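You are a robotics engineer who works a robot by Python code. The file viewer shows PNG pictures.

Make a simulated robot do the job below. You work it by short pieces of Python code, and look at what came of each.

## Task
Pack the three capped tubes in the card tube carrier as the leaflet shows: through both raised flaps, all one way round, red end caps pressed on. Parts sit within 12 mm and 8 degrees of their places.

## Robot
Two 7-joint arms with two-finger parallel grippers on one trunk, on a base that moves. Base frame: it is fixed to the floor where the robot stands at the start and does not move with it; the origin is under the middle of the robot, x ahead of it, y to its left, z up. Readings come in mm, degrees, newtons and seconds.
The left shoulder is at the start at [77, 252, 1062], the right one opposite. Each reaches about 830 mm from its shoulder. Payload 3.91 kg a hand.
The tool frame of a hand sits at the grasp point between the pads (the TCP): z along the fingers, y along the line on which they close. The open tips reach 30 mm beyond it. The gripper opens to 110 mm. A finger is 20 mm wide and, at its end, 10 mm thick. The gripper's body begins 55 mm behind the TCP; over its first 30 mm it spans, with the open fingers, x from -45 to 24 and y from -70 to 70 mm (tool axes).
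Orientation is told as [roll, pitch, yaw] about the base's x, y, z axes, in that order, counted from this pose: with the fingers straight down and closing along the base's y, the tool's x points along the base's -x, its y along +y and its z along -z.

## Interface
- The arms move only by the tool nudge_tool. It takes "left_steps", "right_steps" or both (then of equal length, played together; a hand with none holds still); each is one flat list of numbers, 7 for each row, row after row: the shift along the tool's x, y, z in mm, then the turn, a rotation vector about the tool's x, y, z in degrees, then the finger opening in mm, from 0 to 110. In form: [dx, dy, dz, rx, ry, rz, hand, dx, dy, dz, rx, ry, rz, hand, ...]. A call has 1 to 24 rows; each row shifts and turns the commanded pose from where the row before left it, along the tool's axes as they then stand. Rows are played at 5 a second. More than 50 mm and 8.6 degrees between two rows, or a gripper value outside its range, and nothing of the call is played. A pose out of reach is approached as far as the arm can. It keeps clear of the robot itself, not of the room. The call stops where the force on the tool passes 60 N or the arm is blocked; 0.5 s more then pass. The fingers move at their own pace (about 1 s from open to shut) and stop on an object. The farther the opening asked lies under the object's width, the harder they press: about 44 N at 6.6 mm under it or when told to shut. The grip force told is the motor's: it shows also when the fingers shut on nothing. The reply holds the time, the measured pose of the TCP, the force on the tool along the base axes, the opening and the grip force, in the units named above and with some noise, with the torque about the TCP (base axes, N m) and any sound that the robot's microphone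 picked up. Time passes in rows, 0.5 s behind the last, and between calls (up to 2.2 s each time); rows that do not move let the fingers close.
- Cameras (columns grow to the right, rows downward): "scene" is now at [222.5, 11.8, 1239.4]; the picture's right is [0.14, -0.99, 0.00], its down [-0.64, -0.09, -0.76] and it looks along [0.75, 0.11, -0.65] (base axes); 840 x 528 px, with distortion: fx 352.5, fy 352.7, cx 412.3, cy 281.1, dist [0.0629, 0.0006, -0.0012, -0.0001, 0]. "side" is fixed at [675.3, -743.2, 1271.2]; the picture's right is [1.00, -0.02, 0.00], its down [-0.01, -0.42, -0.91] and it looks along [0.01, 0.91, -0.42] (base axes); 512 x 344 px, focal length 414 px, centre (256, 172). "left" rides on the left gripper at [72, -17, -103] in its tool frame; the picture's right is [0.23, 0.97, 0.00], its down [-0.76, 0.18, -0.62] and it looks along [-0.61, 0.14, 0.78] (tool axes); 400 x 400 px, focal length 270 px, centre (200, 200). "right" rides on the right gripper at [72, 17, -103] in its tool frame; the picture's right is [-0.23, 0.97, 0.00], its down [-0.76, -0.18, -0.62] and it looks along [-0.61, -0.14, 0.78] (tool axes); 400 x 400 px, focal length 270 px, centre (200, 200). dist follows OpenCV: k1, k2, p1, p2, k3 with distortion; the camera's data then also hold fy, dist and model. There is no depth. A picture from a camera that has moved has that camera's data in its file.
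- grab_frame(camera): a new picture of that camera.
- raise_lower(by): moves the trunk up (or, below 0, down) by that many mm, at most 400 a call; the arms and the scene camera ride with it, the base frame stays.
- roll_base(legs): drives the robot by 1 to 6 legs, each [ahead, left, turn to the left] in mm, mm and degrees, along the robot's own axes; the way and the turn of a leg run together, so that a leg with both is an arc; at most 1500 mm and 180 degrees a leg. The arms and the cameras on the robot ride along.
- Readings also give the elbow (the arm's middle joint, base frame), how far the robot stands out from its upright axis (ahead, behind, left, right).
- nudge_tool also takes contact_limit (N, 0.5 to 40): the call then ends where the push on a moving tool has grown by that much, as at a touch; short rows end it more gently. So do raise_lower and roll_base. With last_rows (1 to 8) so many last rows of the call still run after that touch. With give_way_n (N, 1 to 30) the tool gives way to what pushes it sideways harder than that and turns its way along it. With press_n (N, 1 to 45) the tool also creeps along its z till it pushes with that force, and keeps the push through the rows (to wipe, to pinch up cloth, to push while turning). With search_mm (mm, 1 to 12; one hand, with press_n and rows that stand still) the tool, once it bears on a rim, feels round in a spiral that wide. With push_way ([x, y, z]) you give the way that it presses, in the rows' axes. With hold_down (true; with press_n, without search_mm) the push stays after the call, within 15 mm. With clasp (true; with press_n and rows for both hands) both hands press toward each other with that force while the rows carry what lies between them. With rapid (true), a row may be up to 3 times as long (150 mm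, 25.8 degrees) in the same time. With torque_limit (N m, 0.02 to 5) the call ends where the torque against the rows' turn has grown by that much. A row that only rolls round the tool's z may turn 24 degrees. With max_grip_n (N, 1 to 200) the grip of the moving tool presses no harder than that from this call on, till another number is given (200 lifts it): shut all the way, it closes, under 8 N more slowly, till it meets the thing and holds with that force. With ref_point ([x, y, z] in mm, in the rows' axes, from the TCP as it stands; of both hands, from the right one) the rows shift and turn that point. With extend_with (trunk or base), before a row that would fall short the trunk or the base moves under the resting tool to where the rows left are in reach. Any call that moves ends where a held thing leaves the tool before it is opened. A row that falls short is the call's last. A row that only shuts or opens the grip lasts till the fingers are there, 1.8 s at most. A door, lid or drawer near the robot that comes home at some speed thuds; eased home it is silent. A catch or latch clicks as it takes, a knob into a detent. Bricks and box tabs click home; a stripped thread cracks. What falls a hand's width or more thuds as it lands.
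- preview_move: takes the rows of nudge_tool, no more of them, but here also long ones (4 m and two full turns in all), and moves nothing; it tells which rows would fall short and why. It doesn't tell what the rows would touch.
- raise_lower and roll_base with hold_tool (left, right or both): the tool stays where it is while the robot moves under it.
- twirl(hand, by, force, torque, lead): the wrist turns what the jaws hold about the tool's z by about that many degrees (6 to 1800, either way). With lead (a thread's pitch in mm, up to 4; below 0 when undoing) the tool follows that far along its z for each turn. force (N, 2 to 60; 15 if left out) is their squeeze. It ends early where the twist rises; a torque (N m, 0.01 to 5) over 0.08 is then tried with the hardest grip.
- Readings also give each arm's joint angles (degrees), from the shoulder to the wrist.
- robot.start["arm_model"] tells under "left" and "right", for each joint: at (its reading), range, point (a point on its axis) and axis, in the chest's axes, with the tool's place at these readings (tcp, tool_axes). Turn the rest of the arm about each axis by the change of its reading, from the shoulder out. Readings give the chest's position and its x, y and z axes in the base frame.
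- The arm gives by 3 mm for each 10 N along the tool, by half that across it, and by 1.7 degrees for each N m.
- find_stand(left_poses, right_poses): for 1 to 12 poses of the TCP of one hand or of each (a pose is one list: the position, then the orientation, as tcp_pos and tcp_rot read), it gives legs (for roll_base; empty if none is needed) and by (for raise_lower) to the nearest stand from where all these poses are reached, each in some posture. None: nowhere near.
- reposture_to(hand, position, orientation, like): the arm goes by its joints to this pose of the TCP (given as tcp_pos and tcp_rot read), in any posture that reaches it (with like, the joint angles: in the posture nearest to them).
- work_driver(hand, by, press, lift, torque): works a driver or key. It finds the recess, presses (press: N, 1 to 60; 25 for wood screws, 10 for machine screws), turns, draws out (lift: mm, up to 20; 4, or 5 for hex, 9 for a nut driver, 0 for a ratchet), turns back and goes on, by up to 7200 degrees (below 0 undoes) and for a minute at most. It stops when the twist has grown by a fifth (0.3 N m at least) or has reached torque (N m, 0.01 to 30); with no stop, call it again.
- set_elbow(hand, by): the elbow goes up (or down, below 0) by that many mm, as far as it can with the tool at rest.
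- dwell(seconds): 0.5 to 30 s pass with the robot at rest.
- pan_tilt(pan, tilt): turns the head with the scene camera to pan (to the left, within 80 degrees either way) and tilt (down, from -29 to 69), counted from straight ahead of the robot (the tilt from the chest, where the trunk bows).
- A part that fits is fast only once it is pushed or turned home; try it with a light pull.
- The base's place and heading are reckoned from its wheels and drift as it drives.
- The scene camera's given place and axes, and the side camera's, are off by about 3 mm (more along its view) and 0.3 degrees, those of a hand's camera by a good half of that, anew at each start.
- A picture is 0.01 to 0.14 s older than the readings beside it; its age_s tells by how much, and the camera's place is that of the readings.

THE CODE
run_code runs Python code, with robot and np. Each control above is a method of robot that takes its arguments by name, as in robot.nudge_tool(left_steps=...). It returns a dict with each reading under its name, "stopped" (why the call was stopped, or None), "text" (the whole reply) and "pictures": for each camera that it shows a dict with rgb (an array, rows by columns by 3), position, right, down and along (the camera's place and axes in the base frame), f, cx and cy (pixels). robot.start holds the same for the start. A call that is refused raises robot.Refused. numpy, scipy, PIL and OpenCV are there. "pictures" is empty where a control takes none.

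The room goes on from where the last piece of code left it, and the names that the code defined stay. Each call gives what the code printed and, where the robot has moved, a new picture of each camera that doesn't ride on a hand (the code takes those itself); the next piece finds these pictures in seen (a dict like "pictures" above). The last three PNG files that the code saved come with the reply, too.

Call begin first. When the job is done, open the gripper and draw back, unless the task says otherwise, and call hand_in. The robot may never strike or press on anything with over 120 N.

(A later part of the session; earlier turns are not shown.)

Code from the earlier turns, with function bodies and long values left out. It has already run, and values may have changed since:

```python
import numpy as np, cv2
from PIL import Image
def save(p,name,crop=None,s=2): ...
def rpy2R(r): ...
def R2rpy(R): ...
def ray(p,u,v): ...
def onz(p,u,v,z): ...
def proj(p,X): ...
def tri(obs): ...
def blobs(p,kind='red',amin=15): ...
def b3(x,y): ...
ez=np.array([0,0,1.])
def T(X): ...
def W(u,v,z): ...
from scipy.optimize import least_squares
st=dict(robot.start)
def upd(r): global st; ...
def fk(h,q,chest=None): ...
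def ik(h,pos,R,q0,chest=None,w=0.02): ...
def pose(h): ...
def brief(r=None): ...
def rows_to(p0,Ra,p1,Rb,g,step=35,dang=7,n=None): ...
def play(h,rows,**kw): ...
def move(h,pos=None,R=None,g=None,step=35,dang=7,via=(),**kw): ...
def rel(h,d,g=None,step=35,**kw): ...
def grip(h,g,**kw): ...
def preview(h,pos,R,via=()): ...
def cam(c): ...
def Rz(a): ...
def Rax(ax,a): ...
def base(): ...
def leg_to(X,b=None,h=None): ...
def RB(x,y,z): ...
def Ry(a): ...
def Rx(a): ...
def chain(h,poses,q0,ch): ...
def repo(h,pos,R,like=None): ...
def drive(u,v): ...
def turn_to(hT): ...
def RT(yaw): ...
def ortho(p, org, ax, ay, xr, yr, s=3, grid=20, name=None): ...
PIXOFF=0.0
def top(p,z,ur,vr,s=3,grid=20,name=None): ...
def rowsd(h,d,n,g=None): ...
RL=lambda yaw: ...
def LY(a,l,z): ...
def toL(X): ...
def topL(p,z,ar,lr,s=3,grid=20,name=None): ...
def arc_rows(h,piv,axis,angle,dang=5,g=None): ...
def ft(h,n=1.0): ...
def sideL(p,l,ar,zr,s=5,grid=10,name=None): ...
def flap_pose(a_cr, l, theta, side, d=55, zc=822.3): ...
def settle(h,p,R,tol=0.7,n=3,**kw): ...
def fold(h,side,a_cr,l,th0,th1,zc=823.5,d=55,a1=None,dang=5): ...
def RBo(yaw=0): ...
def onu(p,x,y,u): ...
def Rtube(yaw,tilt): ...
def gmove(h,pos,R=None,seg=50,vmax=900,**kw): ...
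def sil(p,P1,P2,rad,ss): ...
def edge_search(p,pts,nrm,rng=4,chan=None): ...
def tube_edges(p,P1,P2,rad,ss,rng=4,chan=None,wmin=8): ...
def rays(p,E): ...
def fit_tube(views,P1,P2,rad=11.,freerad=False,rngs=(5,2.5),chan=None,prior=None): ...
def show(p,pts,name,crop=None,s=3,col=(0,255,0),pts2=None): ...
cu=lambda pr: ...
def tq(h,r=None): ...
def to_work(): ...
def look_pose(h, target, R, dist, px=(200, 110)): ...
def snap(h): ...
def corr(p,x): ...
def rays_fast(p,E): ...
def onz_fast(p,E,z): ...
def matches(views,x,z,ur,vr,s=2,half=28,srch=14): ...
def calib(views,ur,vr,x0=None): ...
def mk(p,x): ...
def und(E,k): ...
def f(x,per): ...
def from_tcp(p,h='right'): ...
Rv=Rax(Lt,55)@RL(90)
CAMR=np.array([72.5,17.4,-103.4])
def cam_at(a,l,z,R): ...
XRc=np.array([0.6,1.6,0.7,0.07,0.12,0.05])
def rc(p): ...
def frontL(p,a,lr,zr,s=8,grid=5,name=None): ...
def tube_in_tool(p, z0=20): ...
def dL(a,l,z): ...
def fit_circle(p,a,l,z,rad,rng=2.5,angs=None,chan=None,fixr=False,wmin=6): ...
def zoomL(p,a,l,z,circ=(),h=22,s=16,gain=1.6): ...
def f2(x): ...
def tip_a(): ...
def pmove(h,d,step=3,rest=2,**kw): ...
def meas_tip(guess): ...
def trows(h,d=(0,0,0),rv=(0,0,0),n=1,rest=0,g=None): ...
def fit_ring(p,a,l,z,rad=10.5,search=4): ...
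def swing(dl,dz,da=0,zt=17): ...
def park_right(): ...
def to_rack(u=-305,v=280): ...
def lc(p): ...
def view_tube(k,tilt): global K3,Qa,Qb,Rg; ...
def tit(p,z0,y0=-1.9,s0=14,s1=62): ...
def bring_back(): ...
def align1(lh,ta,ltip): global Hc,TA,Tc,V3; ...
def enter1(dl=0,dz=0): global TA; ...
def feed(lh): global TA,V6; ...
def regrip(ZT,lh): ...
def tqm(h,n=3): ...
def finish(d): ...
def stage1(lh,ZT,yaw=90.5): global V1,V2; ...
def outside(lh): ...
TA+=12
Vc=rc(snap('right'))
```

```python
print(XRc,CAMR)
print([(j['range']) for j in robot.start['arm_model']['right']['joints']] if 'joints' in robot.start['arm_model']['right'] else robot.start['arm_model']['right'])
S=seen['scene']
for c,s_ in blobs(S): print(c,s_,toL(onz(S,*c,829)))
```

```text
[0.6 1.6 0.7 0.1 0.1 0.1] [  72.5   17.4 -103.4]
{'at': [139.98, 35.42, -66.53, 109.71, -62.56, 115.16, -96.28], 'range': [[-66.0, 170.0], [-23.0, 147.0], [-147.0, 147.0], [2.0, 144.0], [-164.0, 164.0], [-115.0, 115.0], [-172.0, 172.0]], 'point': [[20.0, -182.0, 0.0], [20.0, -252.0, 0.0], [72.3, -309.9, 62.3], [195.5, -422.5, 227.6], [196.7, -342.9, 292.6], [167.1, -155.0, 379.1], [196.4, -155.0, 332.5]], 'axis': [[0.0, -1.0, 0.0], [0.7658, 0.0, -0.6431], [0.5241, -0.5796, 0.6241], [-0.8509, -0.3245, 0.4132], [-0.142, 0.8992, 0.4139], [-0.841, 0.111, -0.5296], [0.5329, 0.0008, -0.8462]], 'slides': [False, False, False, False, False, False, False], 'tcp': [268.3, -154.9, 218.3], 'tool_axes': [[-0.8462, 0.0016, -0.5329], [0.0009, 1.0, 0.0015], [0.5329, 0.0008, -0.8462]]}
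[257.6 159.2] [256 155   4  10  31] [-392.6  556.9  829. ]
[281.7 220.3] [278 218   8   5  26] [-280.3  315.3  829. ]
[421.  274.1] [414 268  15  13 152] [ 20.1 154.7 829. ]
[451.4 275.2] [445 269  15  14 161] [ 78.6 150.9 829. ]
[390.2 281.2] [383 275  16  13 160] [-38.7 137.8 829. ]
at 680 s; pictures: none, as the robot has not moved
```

```python
Ry=lambda b:Rax([0,1,0],b)
BE=30
Rap=RL(91.3)@Ry(BE-90)
print(np.round(RL(90)@Ry(35-90)-Rv,3))
q0=np.array(st['right_joint angles'])
for cp in [(85,141),(26,145),(-32,129)]:
    for psi in [90,120,150,180,210,240,270]:
        R=RL(psi)@Ry(BE);d=RL(psi)[:,0]
        p=LY(*cp,855)-11*d
        best=None
        for j7 in (-150,-75,0,75,150):
            qq=q0.copy();qq[6]=j7
            q,e=ik('right',p,R,qq)
            if best is None or e<best[1]-.5: best=(q,e)
        print(cp,psi,best[0].round(),round(best[1],1),'elb',toL(fk('right',best[0])[2][3]).round())
for l in (59,9,-40):
    q,e=ik('right',LY(185,l,861),Rap,q0);print(l,q.round(),e)
```

```text
[[-0.  0.  0.]
 [ 0.  0.  0.]
 [ 0. -0.  0.]]
(85, 141) 90 [ 99. -13. -94.  27.  62. -97. -49.] 0.0 elb [ 147. -108. 1090.]
(85, 141) 120 [ 94.   2. -86.  60.  45. -97. -63.] 0.0 elb [ 234. -101. 1064.]
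(85, 141) 150 [ 89.  12. -80.  78.  36. -91. -87.] 0.0 elb [ 293. -114. 1036.]
(85, 141) 180 [  84.   21.  -75.   88.   36.  -78. -116.] 0.0 elb [ 343. -134. 1020.]
(85, 141) 210 [  84.   27.  -73.   88.   50.  -65. -151.] 0.0 elb [ 377. -146. 1025.]
(85, 141) 240 [ 127.   15. -144.   79.  146.  -18.  142.] 0.1 elb [ 320.  -95. 1223.]
(85, 141) 270 [ 93.  23. -79.  62.  98. -66. 120.] 0.0 elb [ 352. -118. 1064.]
(26, 145) 90 [ 98. -20. -90.  21.  57. -95. -48.] 19.5 elb [ 110. -122. 1092.]
(26, 145) 120 [ 97. -10. -91.  44.  51. -93. -64.] 0.0 elb [ 163. -106. 1081.]
(26, 145) 150 [ 92.   2. -84.  68.  38. -89. -85.] 0.0 elb [ 236. -105. 1051.]
(26, 145) 180 [  87.   12.  -79.   80.   36.  -78. -113.] 0.0 elb [ 292. -117. 1030.]
(26, 145) 210 [  86.   19.  -76.   82.   48.  -65. -147.] 0.0 elb [ 330. -126. 1029.]
(26, 145) 240 [ 126.    6. -144.   74.  147.  -18.  147.] 0.1 elb [ 271.  -87. 1219.]
(26, 145) 270 [ 94.  14. -80.  56.  96. -65. 123.] 0.0 elb [ 306. -106. 1064.]
(-32, 129) 90 [ 98. -20. -90.  30.  58. -96. -41.] 37.4 elb [ 110. -123. 1090.]
(-32, 129) 120 [ 96. -20. -90.  34.  49. -92. -64.] 4.1 elb [ 110. -126. 1081.]
(-32, 129) 150 [ 93.  -6. -88.  61.  41. -89. -81.] 0.0 elb [ 185. -108. 1060.]
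(-32, 129) 180 [  89.    4.  -82.   76.   36.  -79. -108.] 0.0 elb [ 246. -111. 1035.]
(-32, 129) 210 [  87.   11.  -79.   80.   46.  -66. -141.] 0.0 elb [ 288. -117. 1030.]
(-32, 129) 240 [ 126.   -1. -144.   74.  142.  -17.  159.] 0.1 elb [ 228.  -87. 1221.]
(-32, 129) 270 [ 93.   9. -79.  57.  91. -64. 130.] 0.1 elb [ 273. -104. 1057.]
59 [ 68.  42. -53.  78. 117. -67. -81.] 0.0072665552171200095
9 [ 61.  49. -52.  91. 117. -62. -78.] 0.0027457773470756118
-40 [ 56.  56. -52. 102. 117. -56. -77.] 0.0009824354529890755
at 680 s; pictures: none, as the robot has not moved
```

```python
r=rel('right',dL(35,-5,15));r=rel('right',dL(0,-10,110))
PSI=150
Rp=RL(PSI)@Ry(BE);dp=RL(PSI)[:,0]
cap=LY(85,141,0)
pa=cap-10*dp+[0,0,895]
print(preview('right',pa,Rp,via=[(LY(150,20,1000),Rp)]))
r=move('right',pa,Rp,g=46,via=[(LY(150,20,1000),Rp),(pa+[0,0,60],Rp)])
brief()
V=rc(snap('right'));save(V,'a.png');topL(V,837,(0,130),(90,190),8,5,'b.png')
```

```text
every row is in reach
t 686.8 stopped None base [346.9, -615.3, 57.2]
  left pos [366.8, -172.0, 1031.3] T [-134.9  145.7 1031.3] rot [-0.2, 0.0, 127.6] F [0.2, 0.0, -0.9] w 33.0 0.0 q [ 108   55  -73  128   95 -102  144] elb [-420.3  244.1 1156.2]
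  right pos [740.3, -151.6, 895.0] T [237.8 113.9 895. ] rot [-0.1, 30.0, -151.9] F [0.7, -1.0, -0.2] w 46.0 0.1 q [103  14 -94  81  51 -86 -80] elb [ 260.4 -203.  1108.2]
at 687 s; pictures: scene, side, a.png, b.png
```

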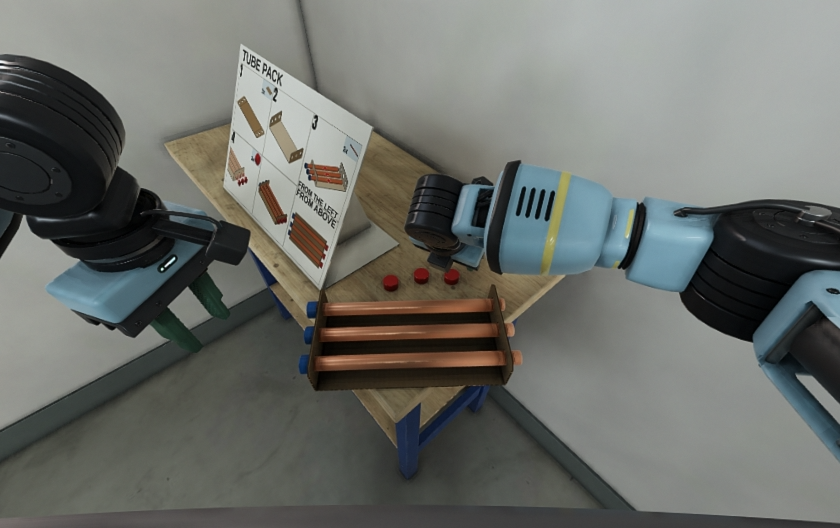

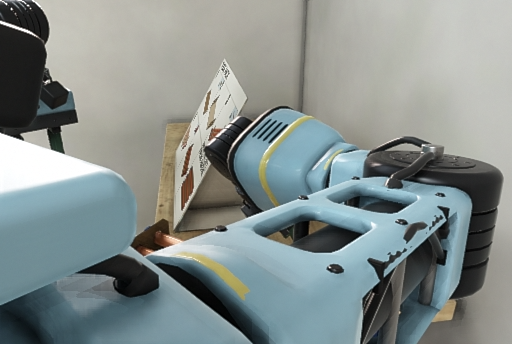

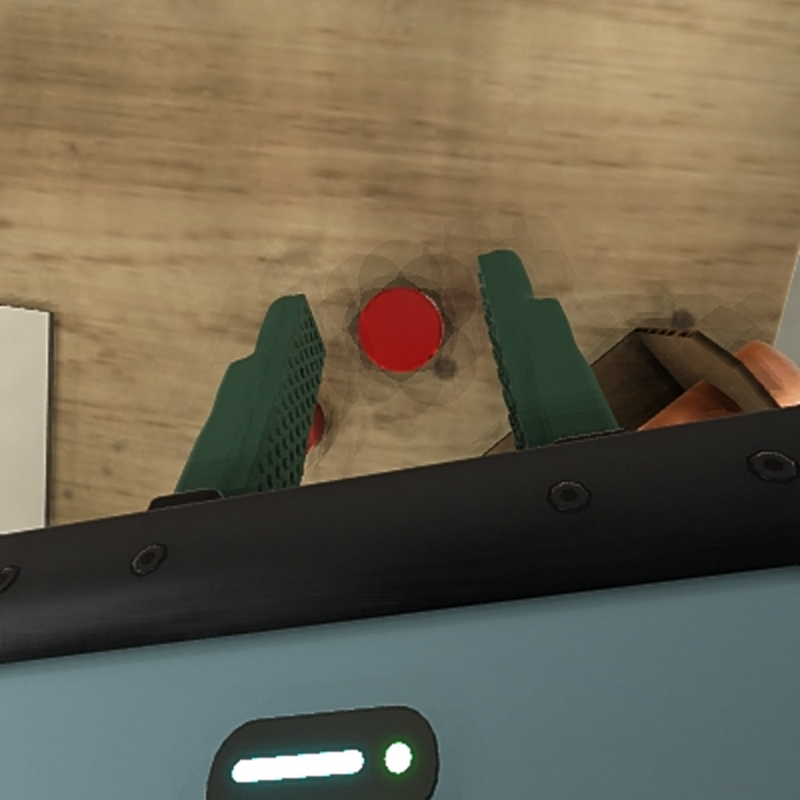

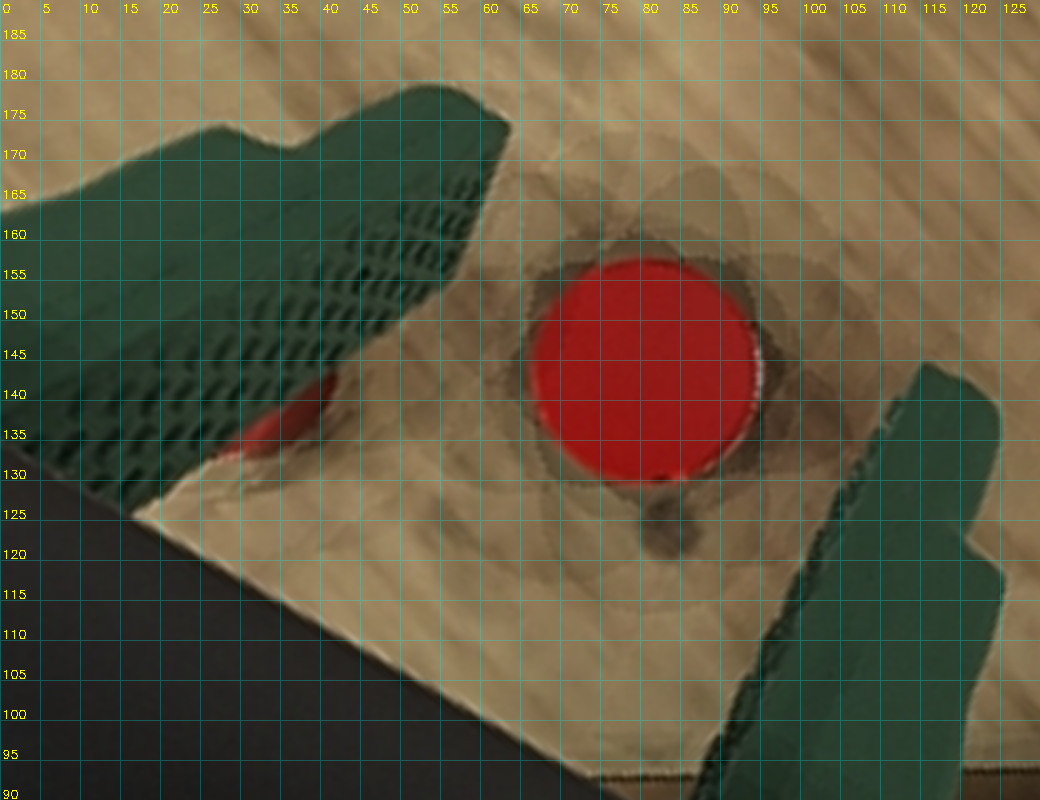

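```python
def redmask_pts(p,c0,n,rad,thr=None):
    # subpixel outline of red blob on plane through c0 with normal n
    e1=np.cross(n,[0.3,0.5,0.81]);e1/=np.linalg.norm(e1);e2=np.cross(n,e1)
    im=p['rgb'].astype(np.float32);ch=im[...,0]-1.0*im[...,1]
    ch=ch/(im.sum(2)+30)
    c=np.array(c0,float)
    for it in range(3):
        Q=[]
        for t in np.radians(np.arange(0,360,6)):
            d=np.cos(t)*e1+np.sin(t)*e2;rs=np.arange(rad-5,rad+5,.1)
            uv=(proj(p,c+rs[:,None]*d)-PIXOFF).astype(np.float32)
            v=cv2.remap(ch,uv[None,:,0],uv[None,:,1],cv2.INTER_LINEAR)[0]
            hi,lo=np.median(v[:15]),np.median(v[-15:])
            if hi-lo<.15: continue
            k=np.where(v>(hi+lo)/2)[0].max();Q.append(rs[k]*np.array([np.cos(t),np.sin(t)]))
        Q=np.array(Q)
        s=least_squares(lambda y:np.linalg.norm(Q-y[:2],axis=1)-y[2],[0,0,rad],loss='soft_l1',f_scale=.2)
        c=c+s.x[0]*e1+s.x[1]*e2
    return c,s.x[2],np.median(np.abs(s.fun)),len(Q)
def capoff(V,guess):
    c,rr,res,n=redmask_pts(V,np.r_[guess[:2],837],ez,14)
    P,R=V['tcp'];y=R[:,1];d=np.cross(y,-ez);d/=np.linalg.norm(d)
    print('cap',toL(c),'r %.2f res %.2f n %d'%(rr,res,n),' along d %.1f y %.1f  tcpz %.1f'%((c-P)@d,(c-P)@y,P[2]))
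    return c,(c-P)@d,(c-P)@y,d,y
c,od,oy,d,y=capoff(V,LY(80.5,143.7,837));print(d,dp)
r=pmove('right',(od-10)*d+oy*y+[0,0,-30],step=10)
V=rc(snap('right'));c,od,oy,d,y=capoff(V,c);save(V,'a.png')
r=pmove('right',(od-10)*d+oy*y+[0,0,-7],step=3)
r=pmove('right',[0,0,-10],step=1,contact_limit=4);print(toL(pose('right')[0]),r['right_wrist_force'])
V=rc(snap('right'));c,od,oy,d,y=capoff(V,c);save(V,'b.png');ft('right')
```

```text
cap [ 80.5 143.7 837. ] r 14.06 res 0.06 n 60  along d 9.9 y -4.6  tcpz 895.0
[ 0.9  0.5 -0. ] [0.9 0.5 0. ]
cap [ 79.4 142.6 837. ] r 14.11 res 0.09 n 60  along d 7.6 y -2.7  tcpz 865.4
STOP stopped in row 10 (right hand): the force on the tool changed by as much as was asked; the commanded pose now lies on the row's line, as far along as the tool got
[ 72.1 133.7 849.8] [0.4, -1.1, -0.3]
cap [ 79.8 142.8 837. ] r 14.08 res 0.09 n 60  along d 11.6 y 2.1  tcpz 849.8
F(A,L,z) [ 0.6  0.2 -0.1] M [-0.005, 0.008, -0.02] pos [ 72.1 133.9 849.8] w 46.0
at 694 s; pictures: scene, side, a.png, b.png
```

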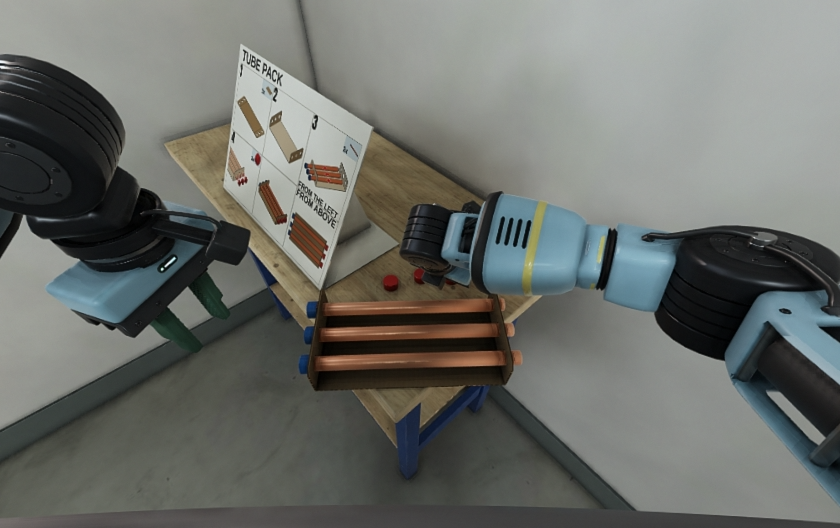

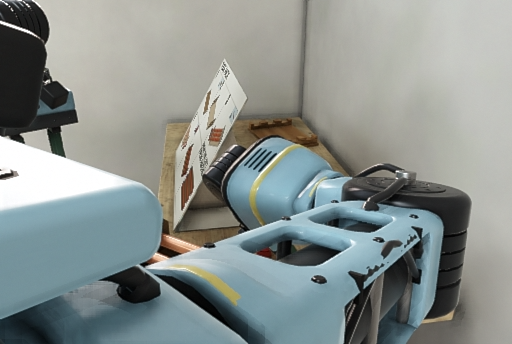

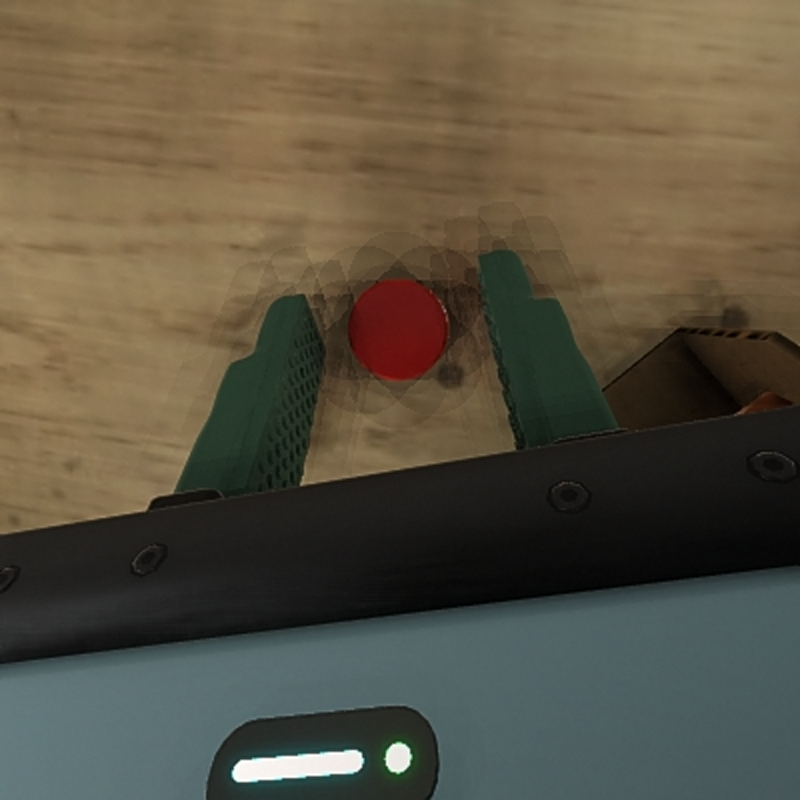

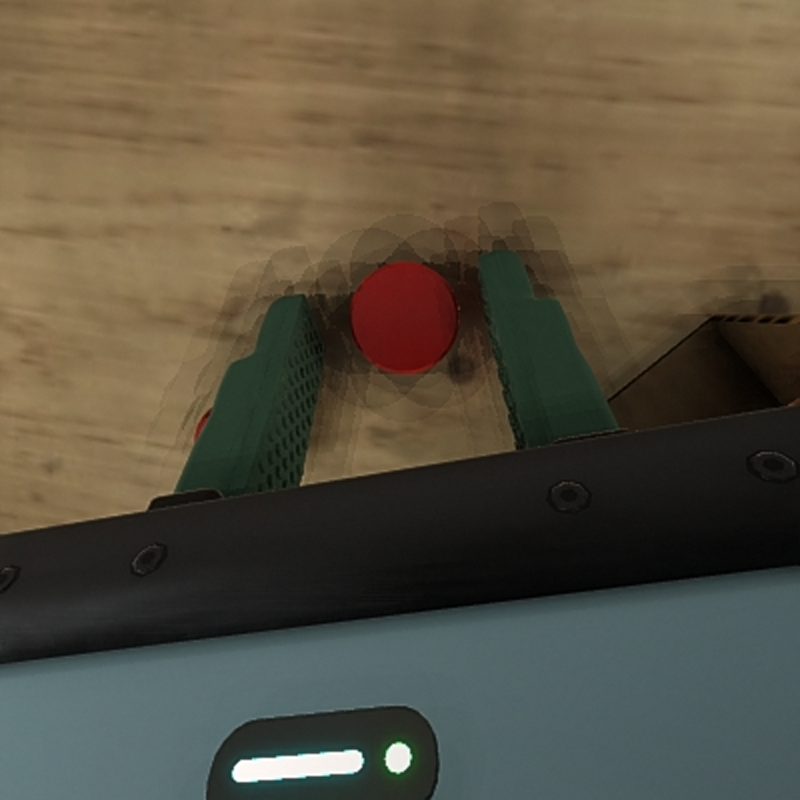

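```python
def toolcam(p):
    q=dict(p);q['position']=np.array([72.5,17.4,-103.4]);q['right']=np.array([-0.2287,0.9735,0]);q['down']=np.array([-0.762,-0.179,-0.622]);q['along']=np.array([-0.606,-0.142,0.783])
    return corr(q,XRc)
cT=np.array([-np.sin(np.radians(BE)),0,np.cos(np.radians(BE))]);dT=np.array([np.cos(np.radians(BE)),0,np.sin(np.radians(BE))]);yT=np.array([0,1.,0])
def capT(p,depth,g=(10,0)):
    q=toolcam(p);c,rr,res,n=redmask_pts(q,depth*cT+g[0]*dT+g[1]*yT,cT,14)
    print('cap in tool: d %.2f y %.2f r %.2f res %.2f n %d'%(c@dT,c@yT,rr,res,n));return c@dT,c@yT,rr
od,oy,rr=capT(V,13)
def tmove(h,dc,dd,dy,step=2,rest=2,**kw):
    v=dc*cT+dd*dT+dy*yT;n=max(1,int(np.ceil(np.linalg.norm(v)/step)))
    return play(h,trows(h,v,n=n,rest=rest),**kw)
r=tmove('right',-2,od-10.5,oy)
V=snap('right');od,oy,rr=capT(V,15);print(st['right_tcp_rot'])
```

```text
cap in tool: d 11.34 y 2.81 r 14.04 res 0.06 n 60
cap in tool: d 10.72 y -0.58 r 13.98 res 0.08 n 60
[-0.1, 29.9, -151.9]
at 696 s; pictures: scene, side
```

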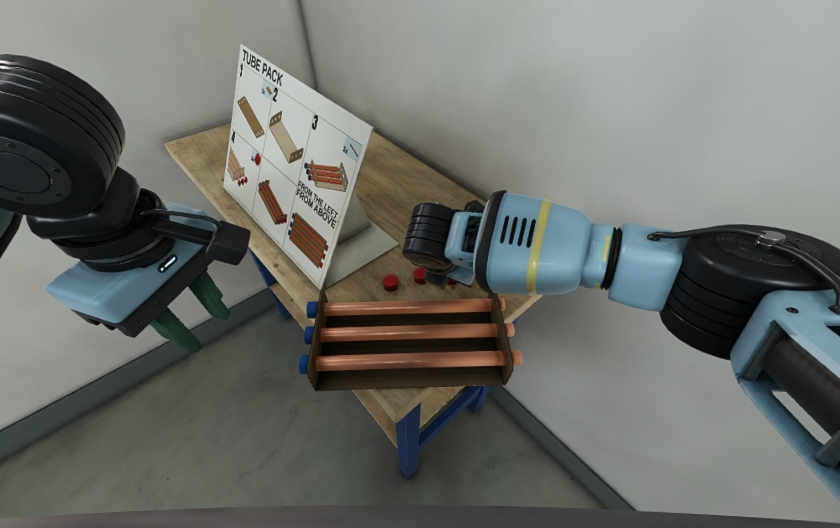

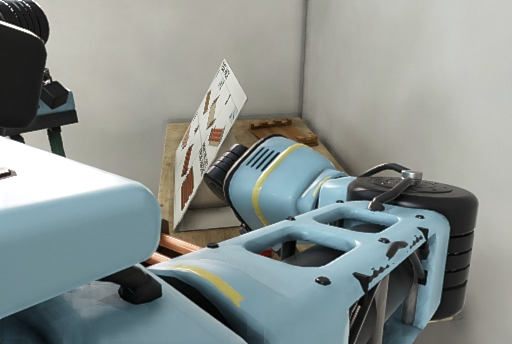

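```python
r=grip('right',33);r=grip('right',0,max_grip_n=15);r=play('right',trows('right',rest=3),max_grip_n=38)
print(r['right_grip_width'],r['right_grip_force'],tq('right'))
V=snap('right');od,oy,rr=capT(V,15)
r=pmove('right',[0,0,50],step=10)
V=snap('right');od,oy,rr=capT(V,15);save(V,'a.png');print(st['right_grip_width'],st['right_grip_force'])
```

```text
28.0 34.6 ([-0.03, -0.04, 0.0], [-0.6, 0.0, -0.2])
cap in tool: d 10.74 y 0.76 r 14.03 res 0.16 n 60
cap in tool: d 10.66 y 0.71 r 13.78 res 0.09 n 60
28.0 35.0
at 701 s; pictures: scene, side, a.png
```

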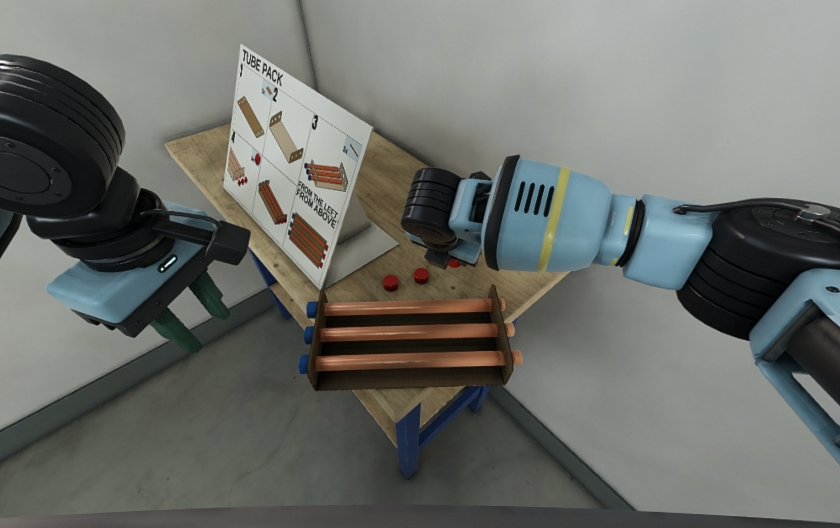

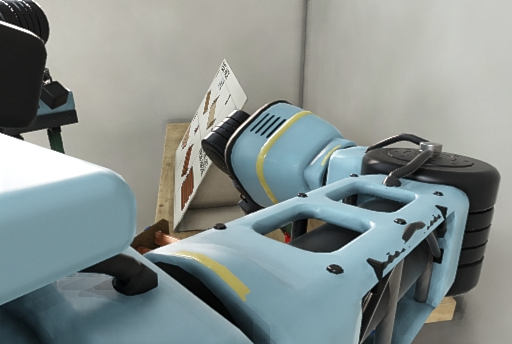

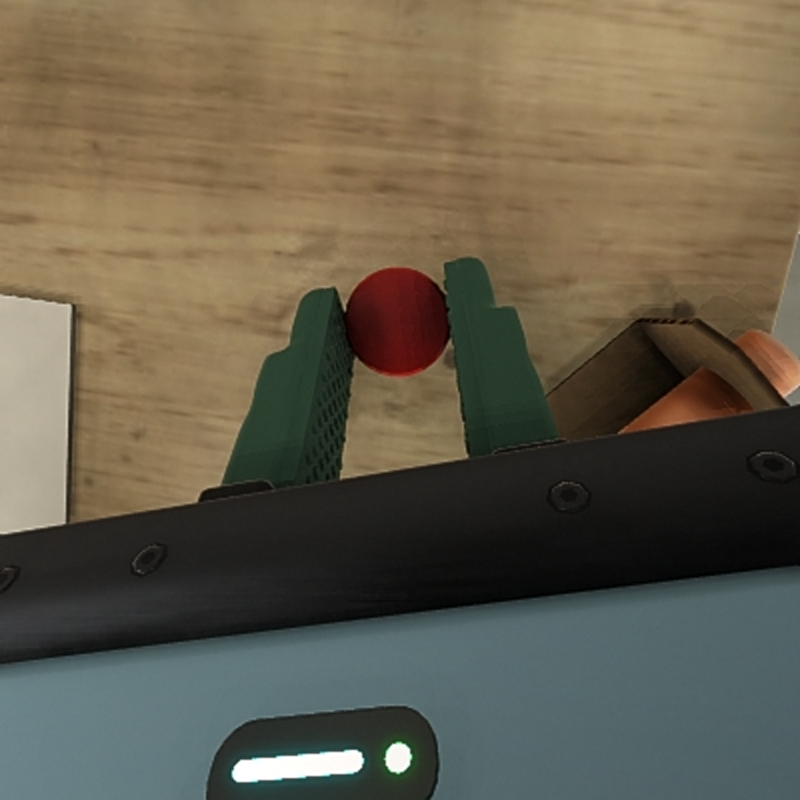

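```python
CAP=dict(d=10.7,y=0.7,top=15.,rim=31.5)
def cap_tcp(a,l,z): return LY(a,l,z)-Rap@(CAP['rim']*cT+CAP['d']*dT)
pa=cap_tcp(205,60,885)
print(preview('right',pa,Rap,via=[(LY(130,100,980),Rp),(pa+dL(10,0,80),Rap)]))
r=move('right',pa,Rap,via=[(LY(130,100,980),Rp),(pa+dL(10,0,80),Rap)])
RH=RL(91.3)
r=move('left',LY(50,57.5,915),RH,g=33,via=[(LY(-60,-10,1000),RH),(LY(50,57.5,970),RH)])
brief()
K=snap('left');save(K,'a.png');y0,y1,zz=tit(K,65,s0=-10,s1=55)
V=snap('right');save(V,'b.png');capT(V,15);frontL(rc(V),163,(-20,110),(815,900),8,name='c.png')
```

```text
every row is in reach
t 708.0 stopped None base [346.9, -615.3, 57.2]
  left pos [674.6, -201.7, 913.0] T [165.7  73.5 913. ] rot [0.1, 0.1, 149.1] F [0.6, -0.1, -0.1] w 33.0 0.1 q [102   0 -85  69  78 -90 160] elb [-136.1  146.2 1109.7]
  right pos [833.4, -297.4, 895.3] T [309.7 -43.4 895.3] rot [-0.8, -60.2, 149.9] F [-1.0, 0.1, 0.1] w 28.0 34.2 q [ 72  49 -55  78 124 -71 -84] elb [ 313.1 -427.8 1023.9]
tube in tool: y -0.6 -0.6 z 59.5 59.5 res 0.03
cap in tool: d 10.96 y 0.72 r 13.75 res 0.15 n 60
at 709 s; pictures: scene, side, a.png, b.png, c.png
```

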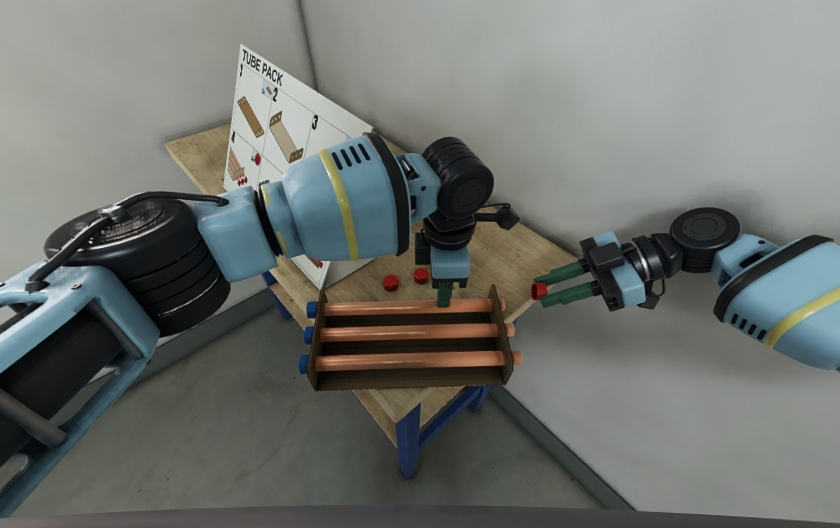

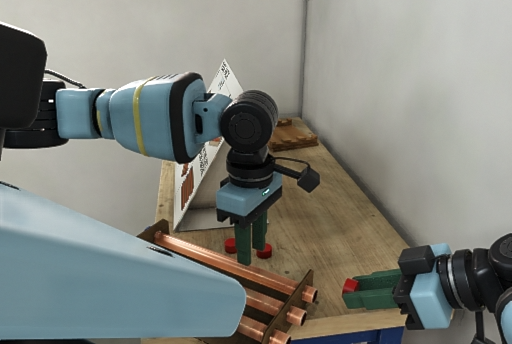

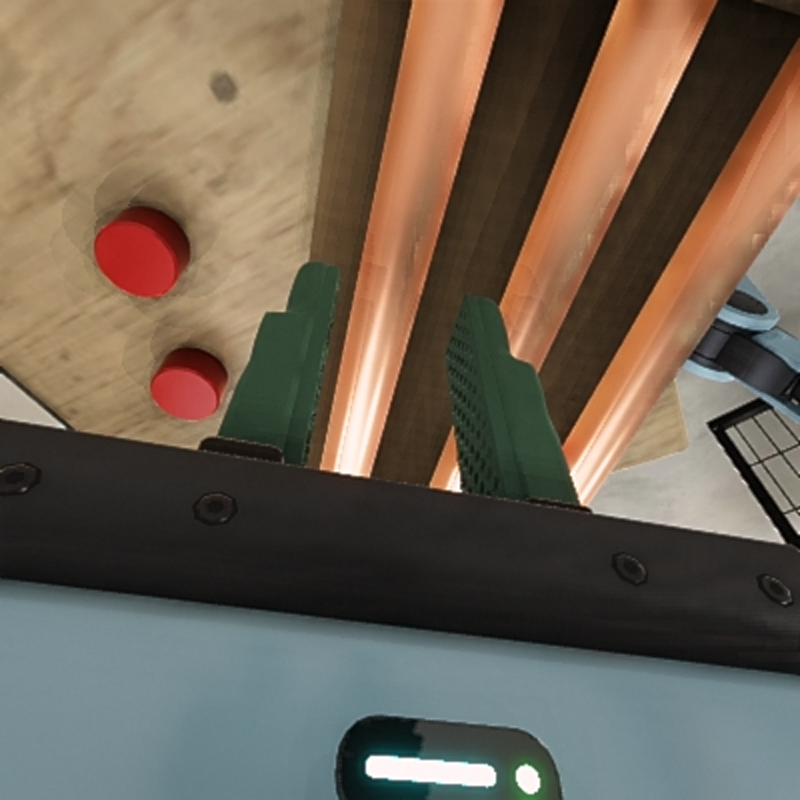

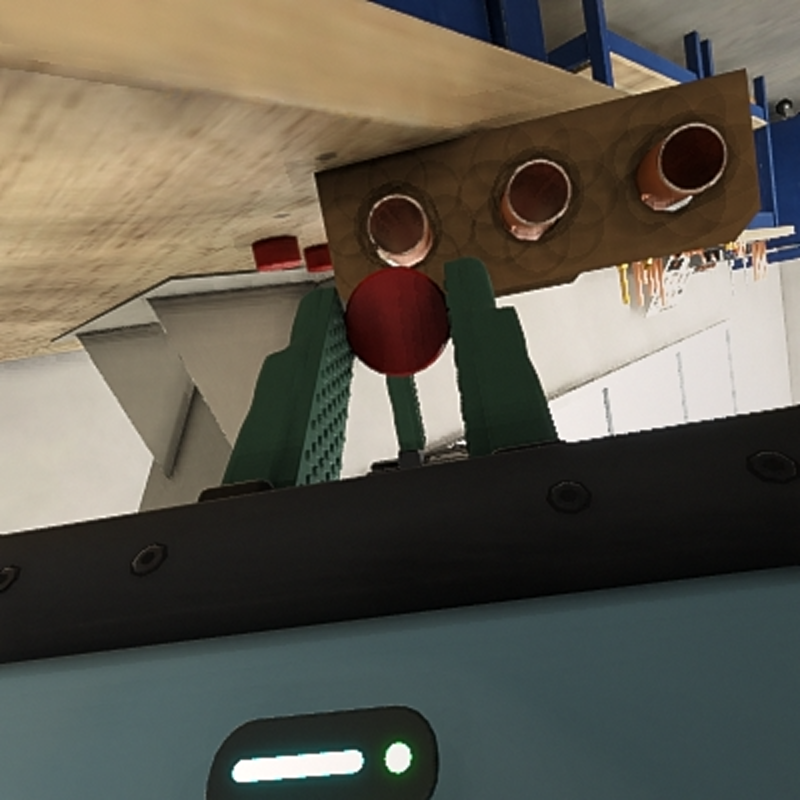

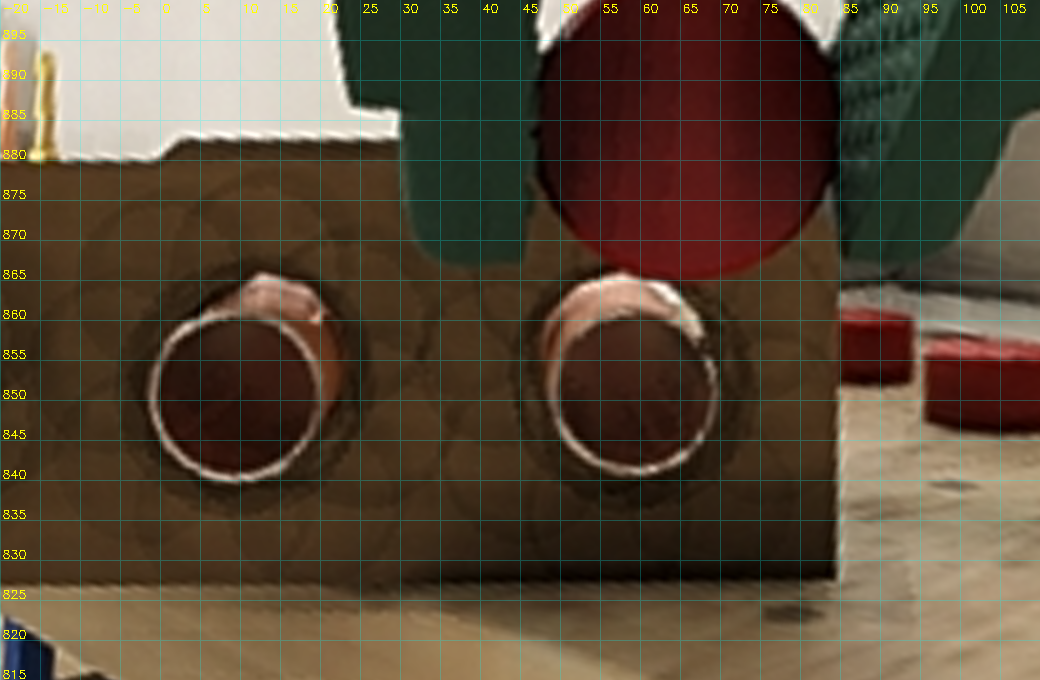

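```python
r=play('left',trows('left',(0,-0.6,25),n=4,rest=1))
r=play('left',trows('left',(0,0,18),n=6,rest=2),contact_limit=4)
K=snap('left');y0,y1,zz=tit(K,18);print(toL(pose('left')[0]),tq('left'))
r=play('left',trows('left',(0,(y0+y1)/2,0),n=1,rest=2))
r=grip('left',26);r=grip('left',0);r=play('left',trows('left',rest=2));print(r['left_grip_width'],r['left_grip_force'],tq('left'))
r=play('left',trows('left',(6,0,0),n=6,rest=2),contact_limit=4);print(tq('left'))
K=snap('left');save(K,'a.png')
V=snap('right');frontL(rc(V),168,(-60,90),(815,900),8,name='b.png')
S=cam('scene');topL(S,851,(-200,240),(-90,100),3,10,'c.png')
```

```text
tube in tool: y 0.5 0.4 z 19.5 19.5 res 0.02
[ 50.1  57.5 871.2] ([0.02, -0.0, 0.0], [0.0, -0.6, -0.2])
21.3 43.8 ([-0.0, -0.04, -0.01], [-0.8, 0.6, -0.2])
([-0.02, -0.02, 0.01], [-1.1, 0.4, 1.3])
at 718 s; pictures: scene, side, a.png, b.png, c.png
```

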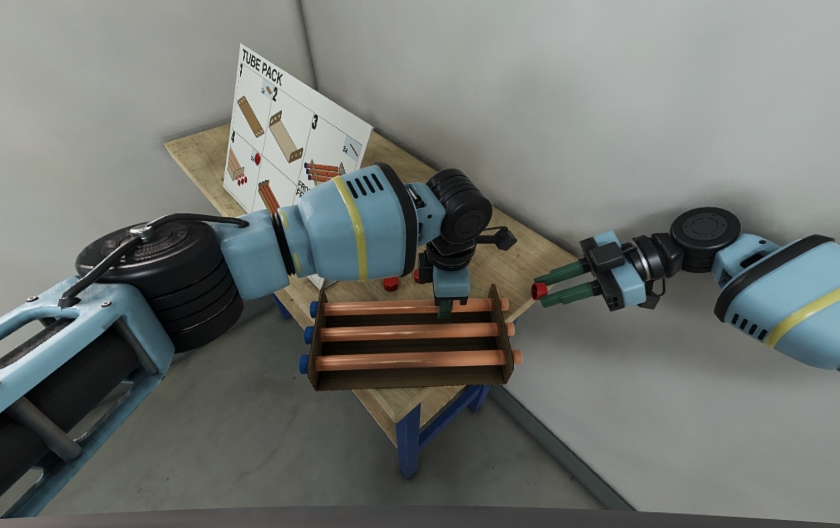

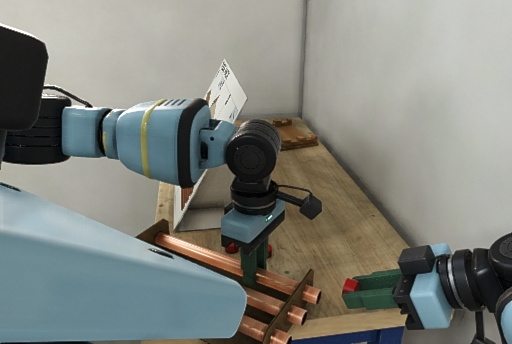

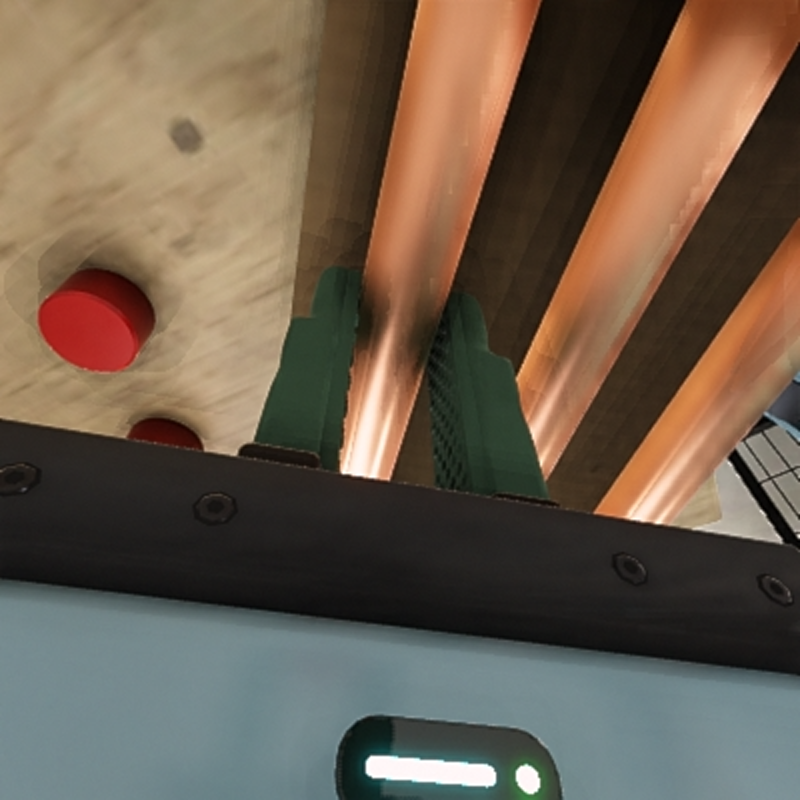

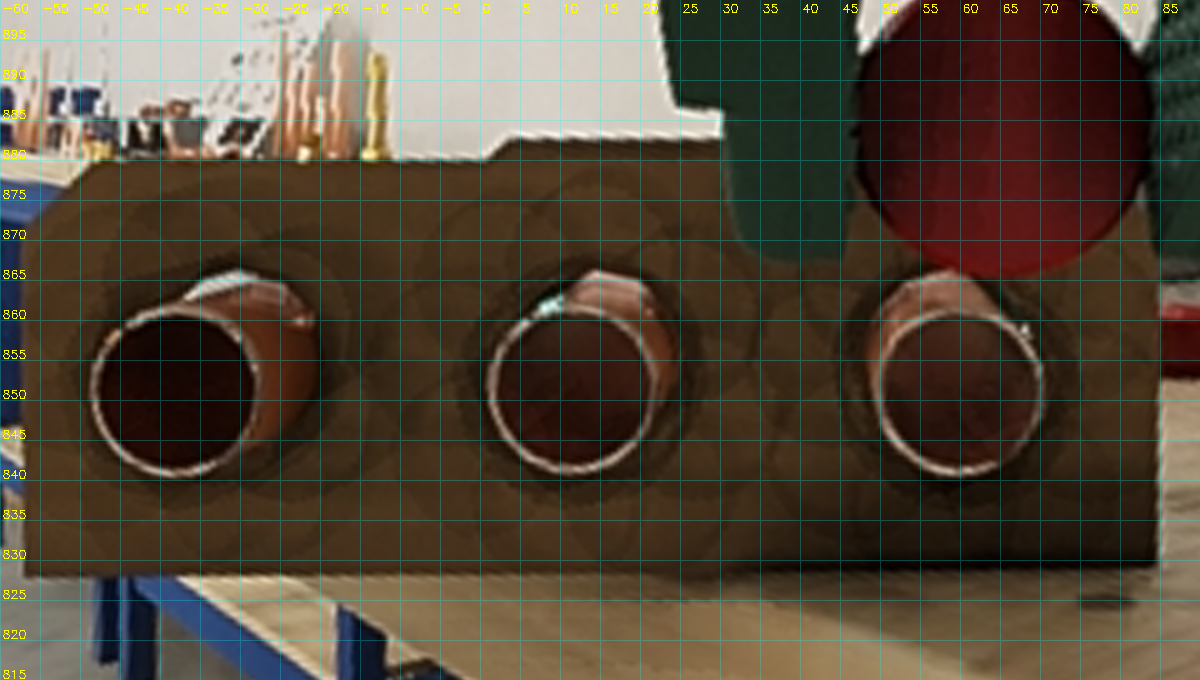

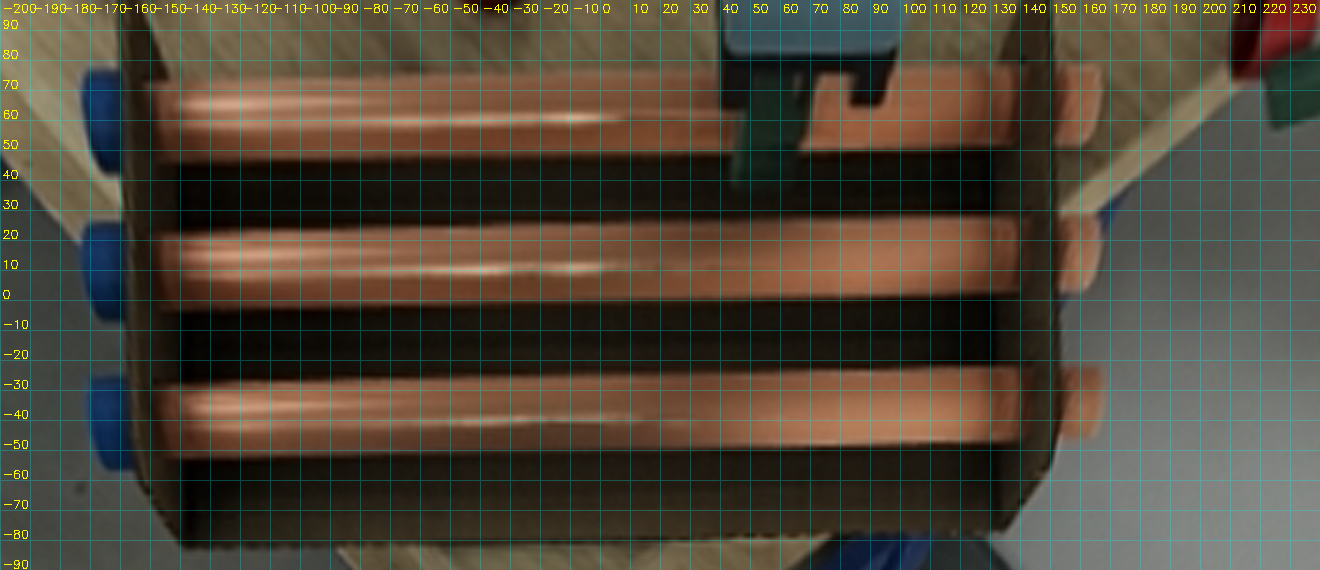

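```python
def ringT(p,c,d,y,rad=10.4,angs=np.arange(0,360,6)):
    q=toolcam(p);ch=p['rgb'].astype(np.float32)[...,1]+p['rgb'].astype(np.float32)[...,2]
    ch=cv2.GaussianBlur(ch,(0,0),.5)
    x=np.array([d,y,rad])
    for rg in (3,1.8,1.3):
        Q=[]
        for t in np.radians(angs):
            e=np.array([np.cos(t),np.sin(t)]);rs=np.arange(x[2]-rg,x[2]+rg,.05)
            P2=x[:2]+rs[:,None]*e;P=c*cT+P2[:,:1]*dT+P2[:,1:]*yT
            uv=(proj(q,P)-PIXOFF).astype(np.float32)
            v=cv2.remap(ch,uv[None,:,0],uv[None,:,1],cv2.INTER_CUBIC)[0]
            k=v.argmax()
            if 3<k<len(v)-4 and v[k]-max(v[0],v[-1])>15: Q.append(P2[k])
        Q=np.array(Q)
        s=least_squares(lambda y:np.linalg.norm(Q-y[:2],axis=1)-y[2],x,loss='soft_l1',f_scale=.2);x=s.x
    return x,np.median(np.abs(s.fun)),len(Q)
def mouth(V,a,l,z=850.5,name=None,say=True):
    P,R=V['tcp'];X=R.T@(LY(a,l,z)-P);c,d,y=X@cT,X@dT,X@yT
    x,res,n=ringT(V,c,d,y)
    if say: print('mouth: c %.1f (guess d %.1f y %.1f) -> d %.2f y %.2f r %.2f res %.2f n %d'%(c,d,y,*x,res,n))
    if name:
        im=ortho(toolcam(V),c*cT,yT,dT,(x[1]-30,x[1]+30),(x[0]-45,x[0]+20),10,5)
        for t in np.radians(np.arange(0,360,10)): cv2.circle(im,(int(round((30+x[2]*np.cos(t))*10)),int(round((20+x[2]*np.sin(t))*10))),1,(0,255,0),-1)
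        Image.fromarray(im).save(name)
    return c,x[0],x[1],x[2]
for l in (-38,11.5,60): m=mouth(V,168,l)
r=tmove('right',m[0]-CAP['rim']-12,m[1]-CAP['d']-29,m[2]-CAP['y'],step=5)
V=snap('right');save(V,'a.png')
for l in (11.5,60): m=mouth(V,168,l,name='b.png')
capT(V,15);print(toL(pose('right')[0]),st['right_tcp_rot'],R2rpy(Rap))
```

```text
mouth: c 69.9 (guess d 44.4 y 97.2) -> d 43.85 y 98.24 r 10.27 res 0.05 n 59
mouth: c 68.8 (guess d 44.7 y 47.7) -> d 43.87 y 48.46 r 10.18 res 0.05 n 60
mouth: c 67.7 (guess d 44.9 y -0.8) -> d 44.50 y 0.01 r 10.23 res 0.09 n 56
mouth: c 45.2 (guess d 39.9 y 49.3) -> d 39.27 y 49.56 r 10.14 res 0.05 n 60
mouth: c 44.1 (guess d 40.2 y 0.8) -> d 39.75 y 1.08 r 10.28 res 0.08 n 53
cap in tool: d 11.00 y 0.69 r 13.78 res 0.18 n 60
[212.2  61.5 890.5] [-0.7, -60.2, 149.9] [  0.  -60.  149.3]
at 720 s; pictures: scene, side, a.png, b.png
```

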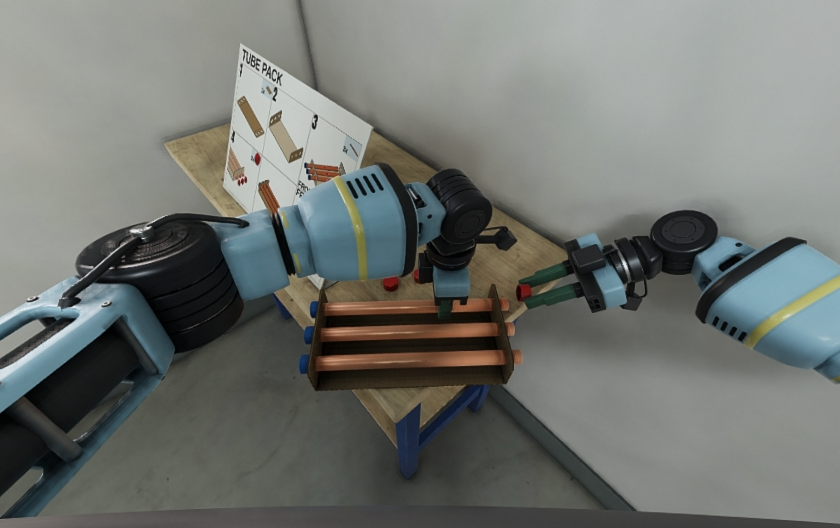

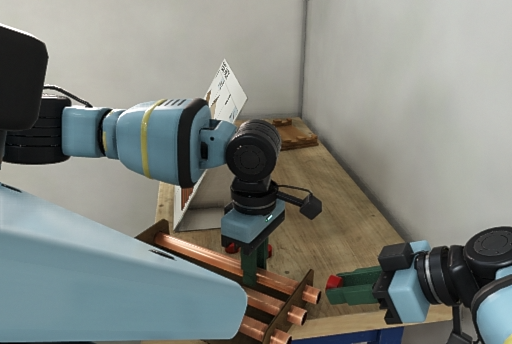

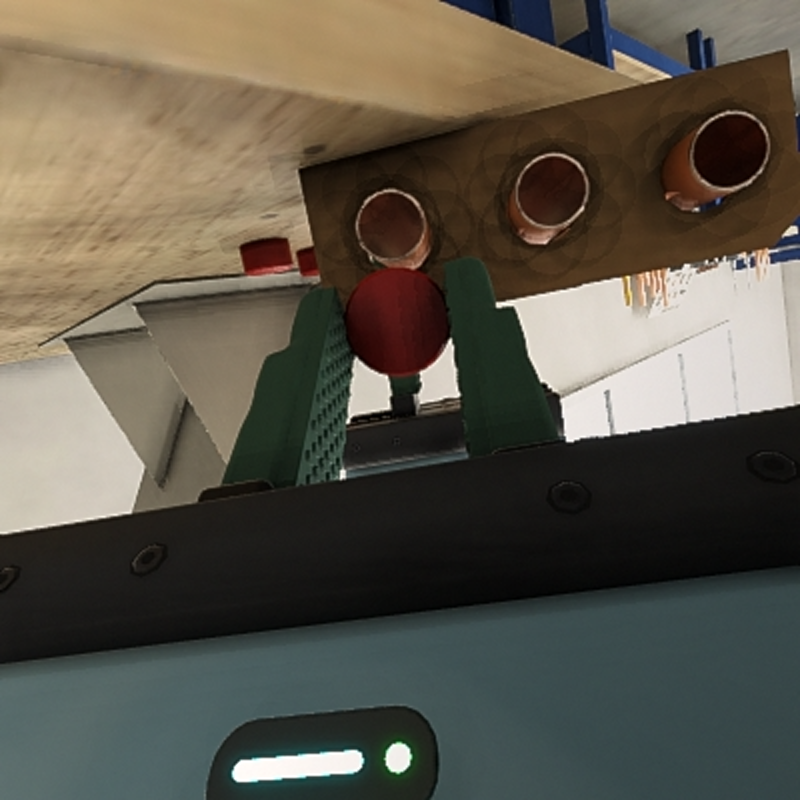

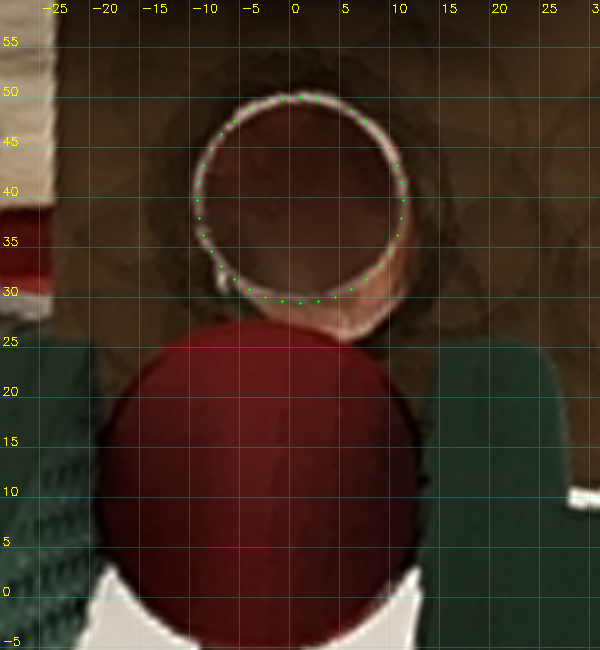

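```python
m0=[mouth(V,168,l,say=False) for l in (-38,11.5,60)];print(np.round(m0,2))
r=tmove('right',0,29.0,0.2,step=4)
V=snap('right');save(V,'a.png')
m1=[mouth(V,168,l) for l in (-38,11.5)]
print('moved',np.round(np.array(m0[:2])-np.array(m1),2))
S=cam('side');save(S,'b.png',(270,260,390,330),9)
ft('right');ft('left')
```

```text
[[46.3 39.2 99.4 10.2]
 [45.2 39.3 49.6 10.1]
 [44.1 39.8  1.1 10.3]]
mouth: c 46.0 (guess d 11.3 y 99.0) -> d 11.12 y 99.11 r 10.26 res 0.05 n 59
mouth: c 44.8 (guess d 11.6 y 49.5) -> d 11.55 y 49.15 r 10.21 res 0.07 n 54
moved [[ 0.4 28.1  0.3 -0. ]
 [ 0.4 27.7  0.4 -0.1]]
F(A,L,z) [-0.3  0.4  0.1] M [-0.005, 0.008, 0.01] pos [211.8  62.  862.2] w 28.0
F(A,L,z) [ 0.5  0.2 -0.1] M [0.008, 0.005, 0.0] pos [ 57.9  59.1 871.9] w 21.3
at 724 s; pictures: scene, side, a.png, b.png
```

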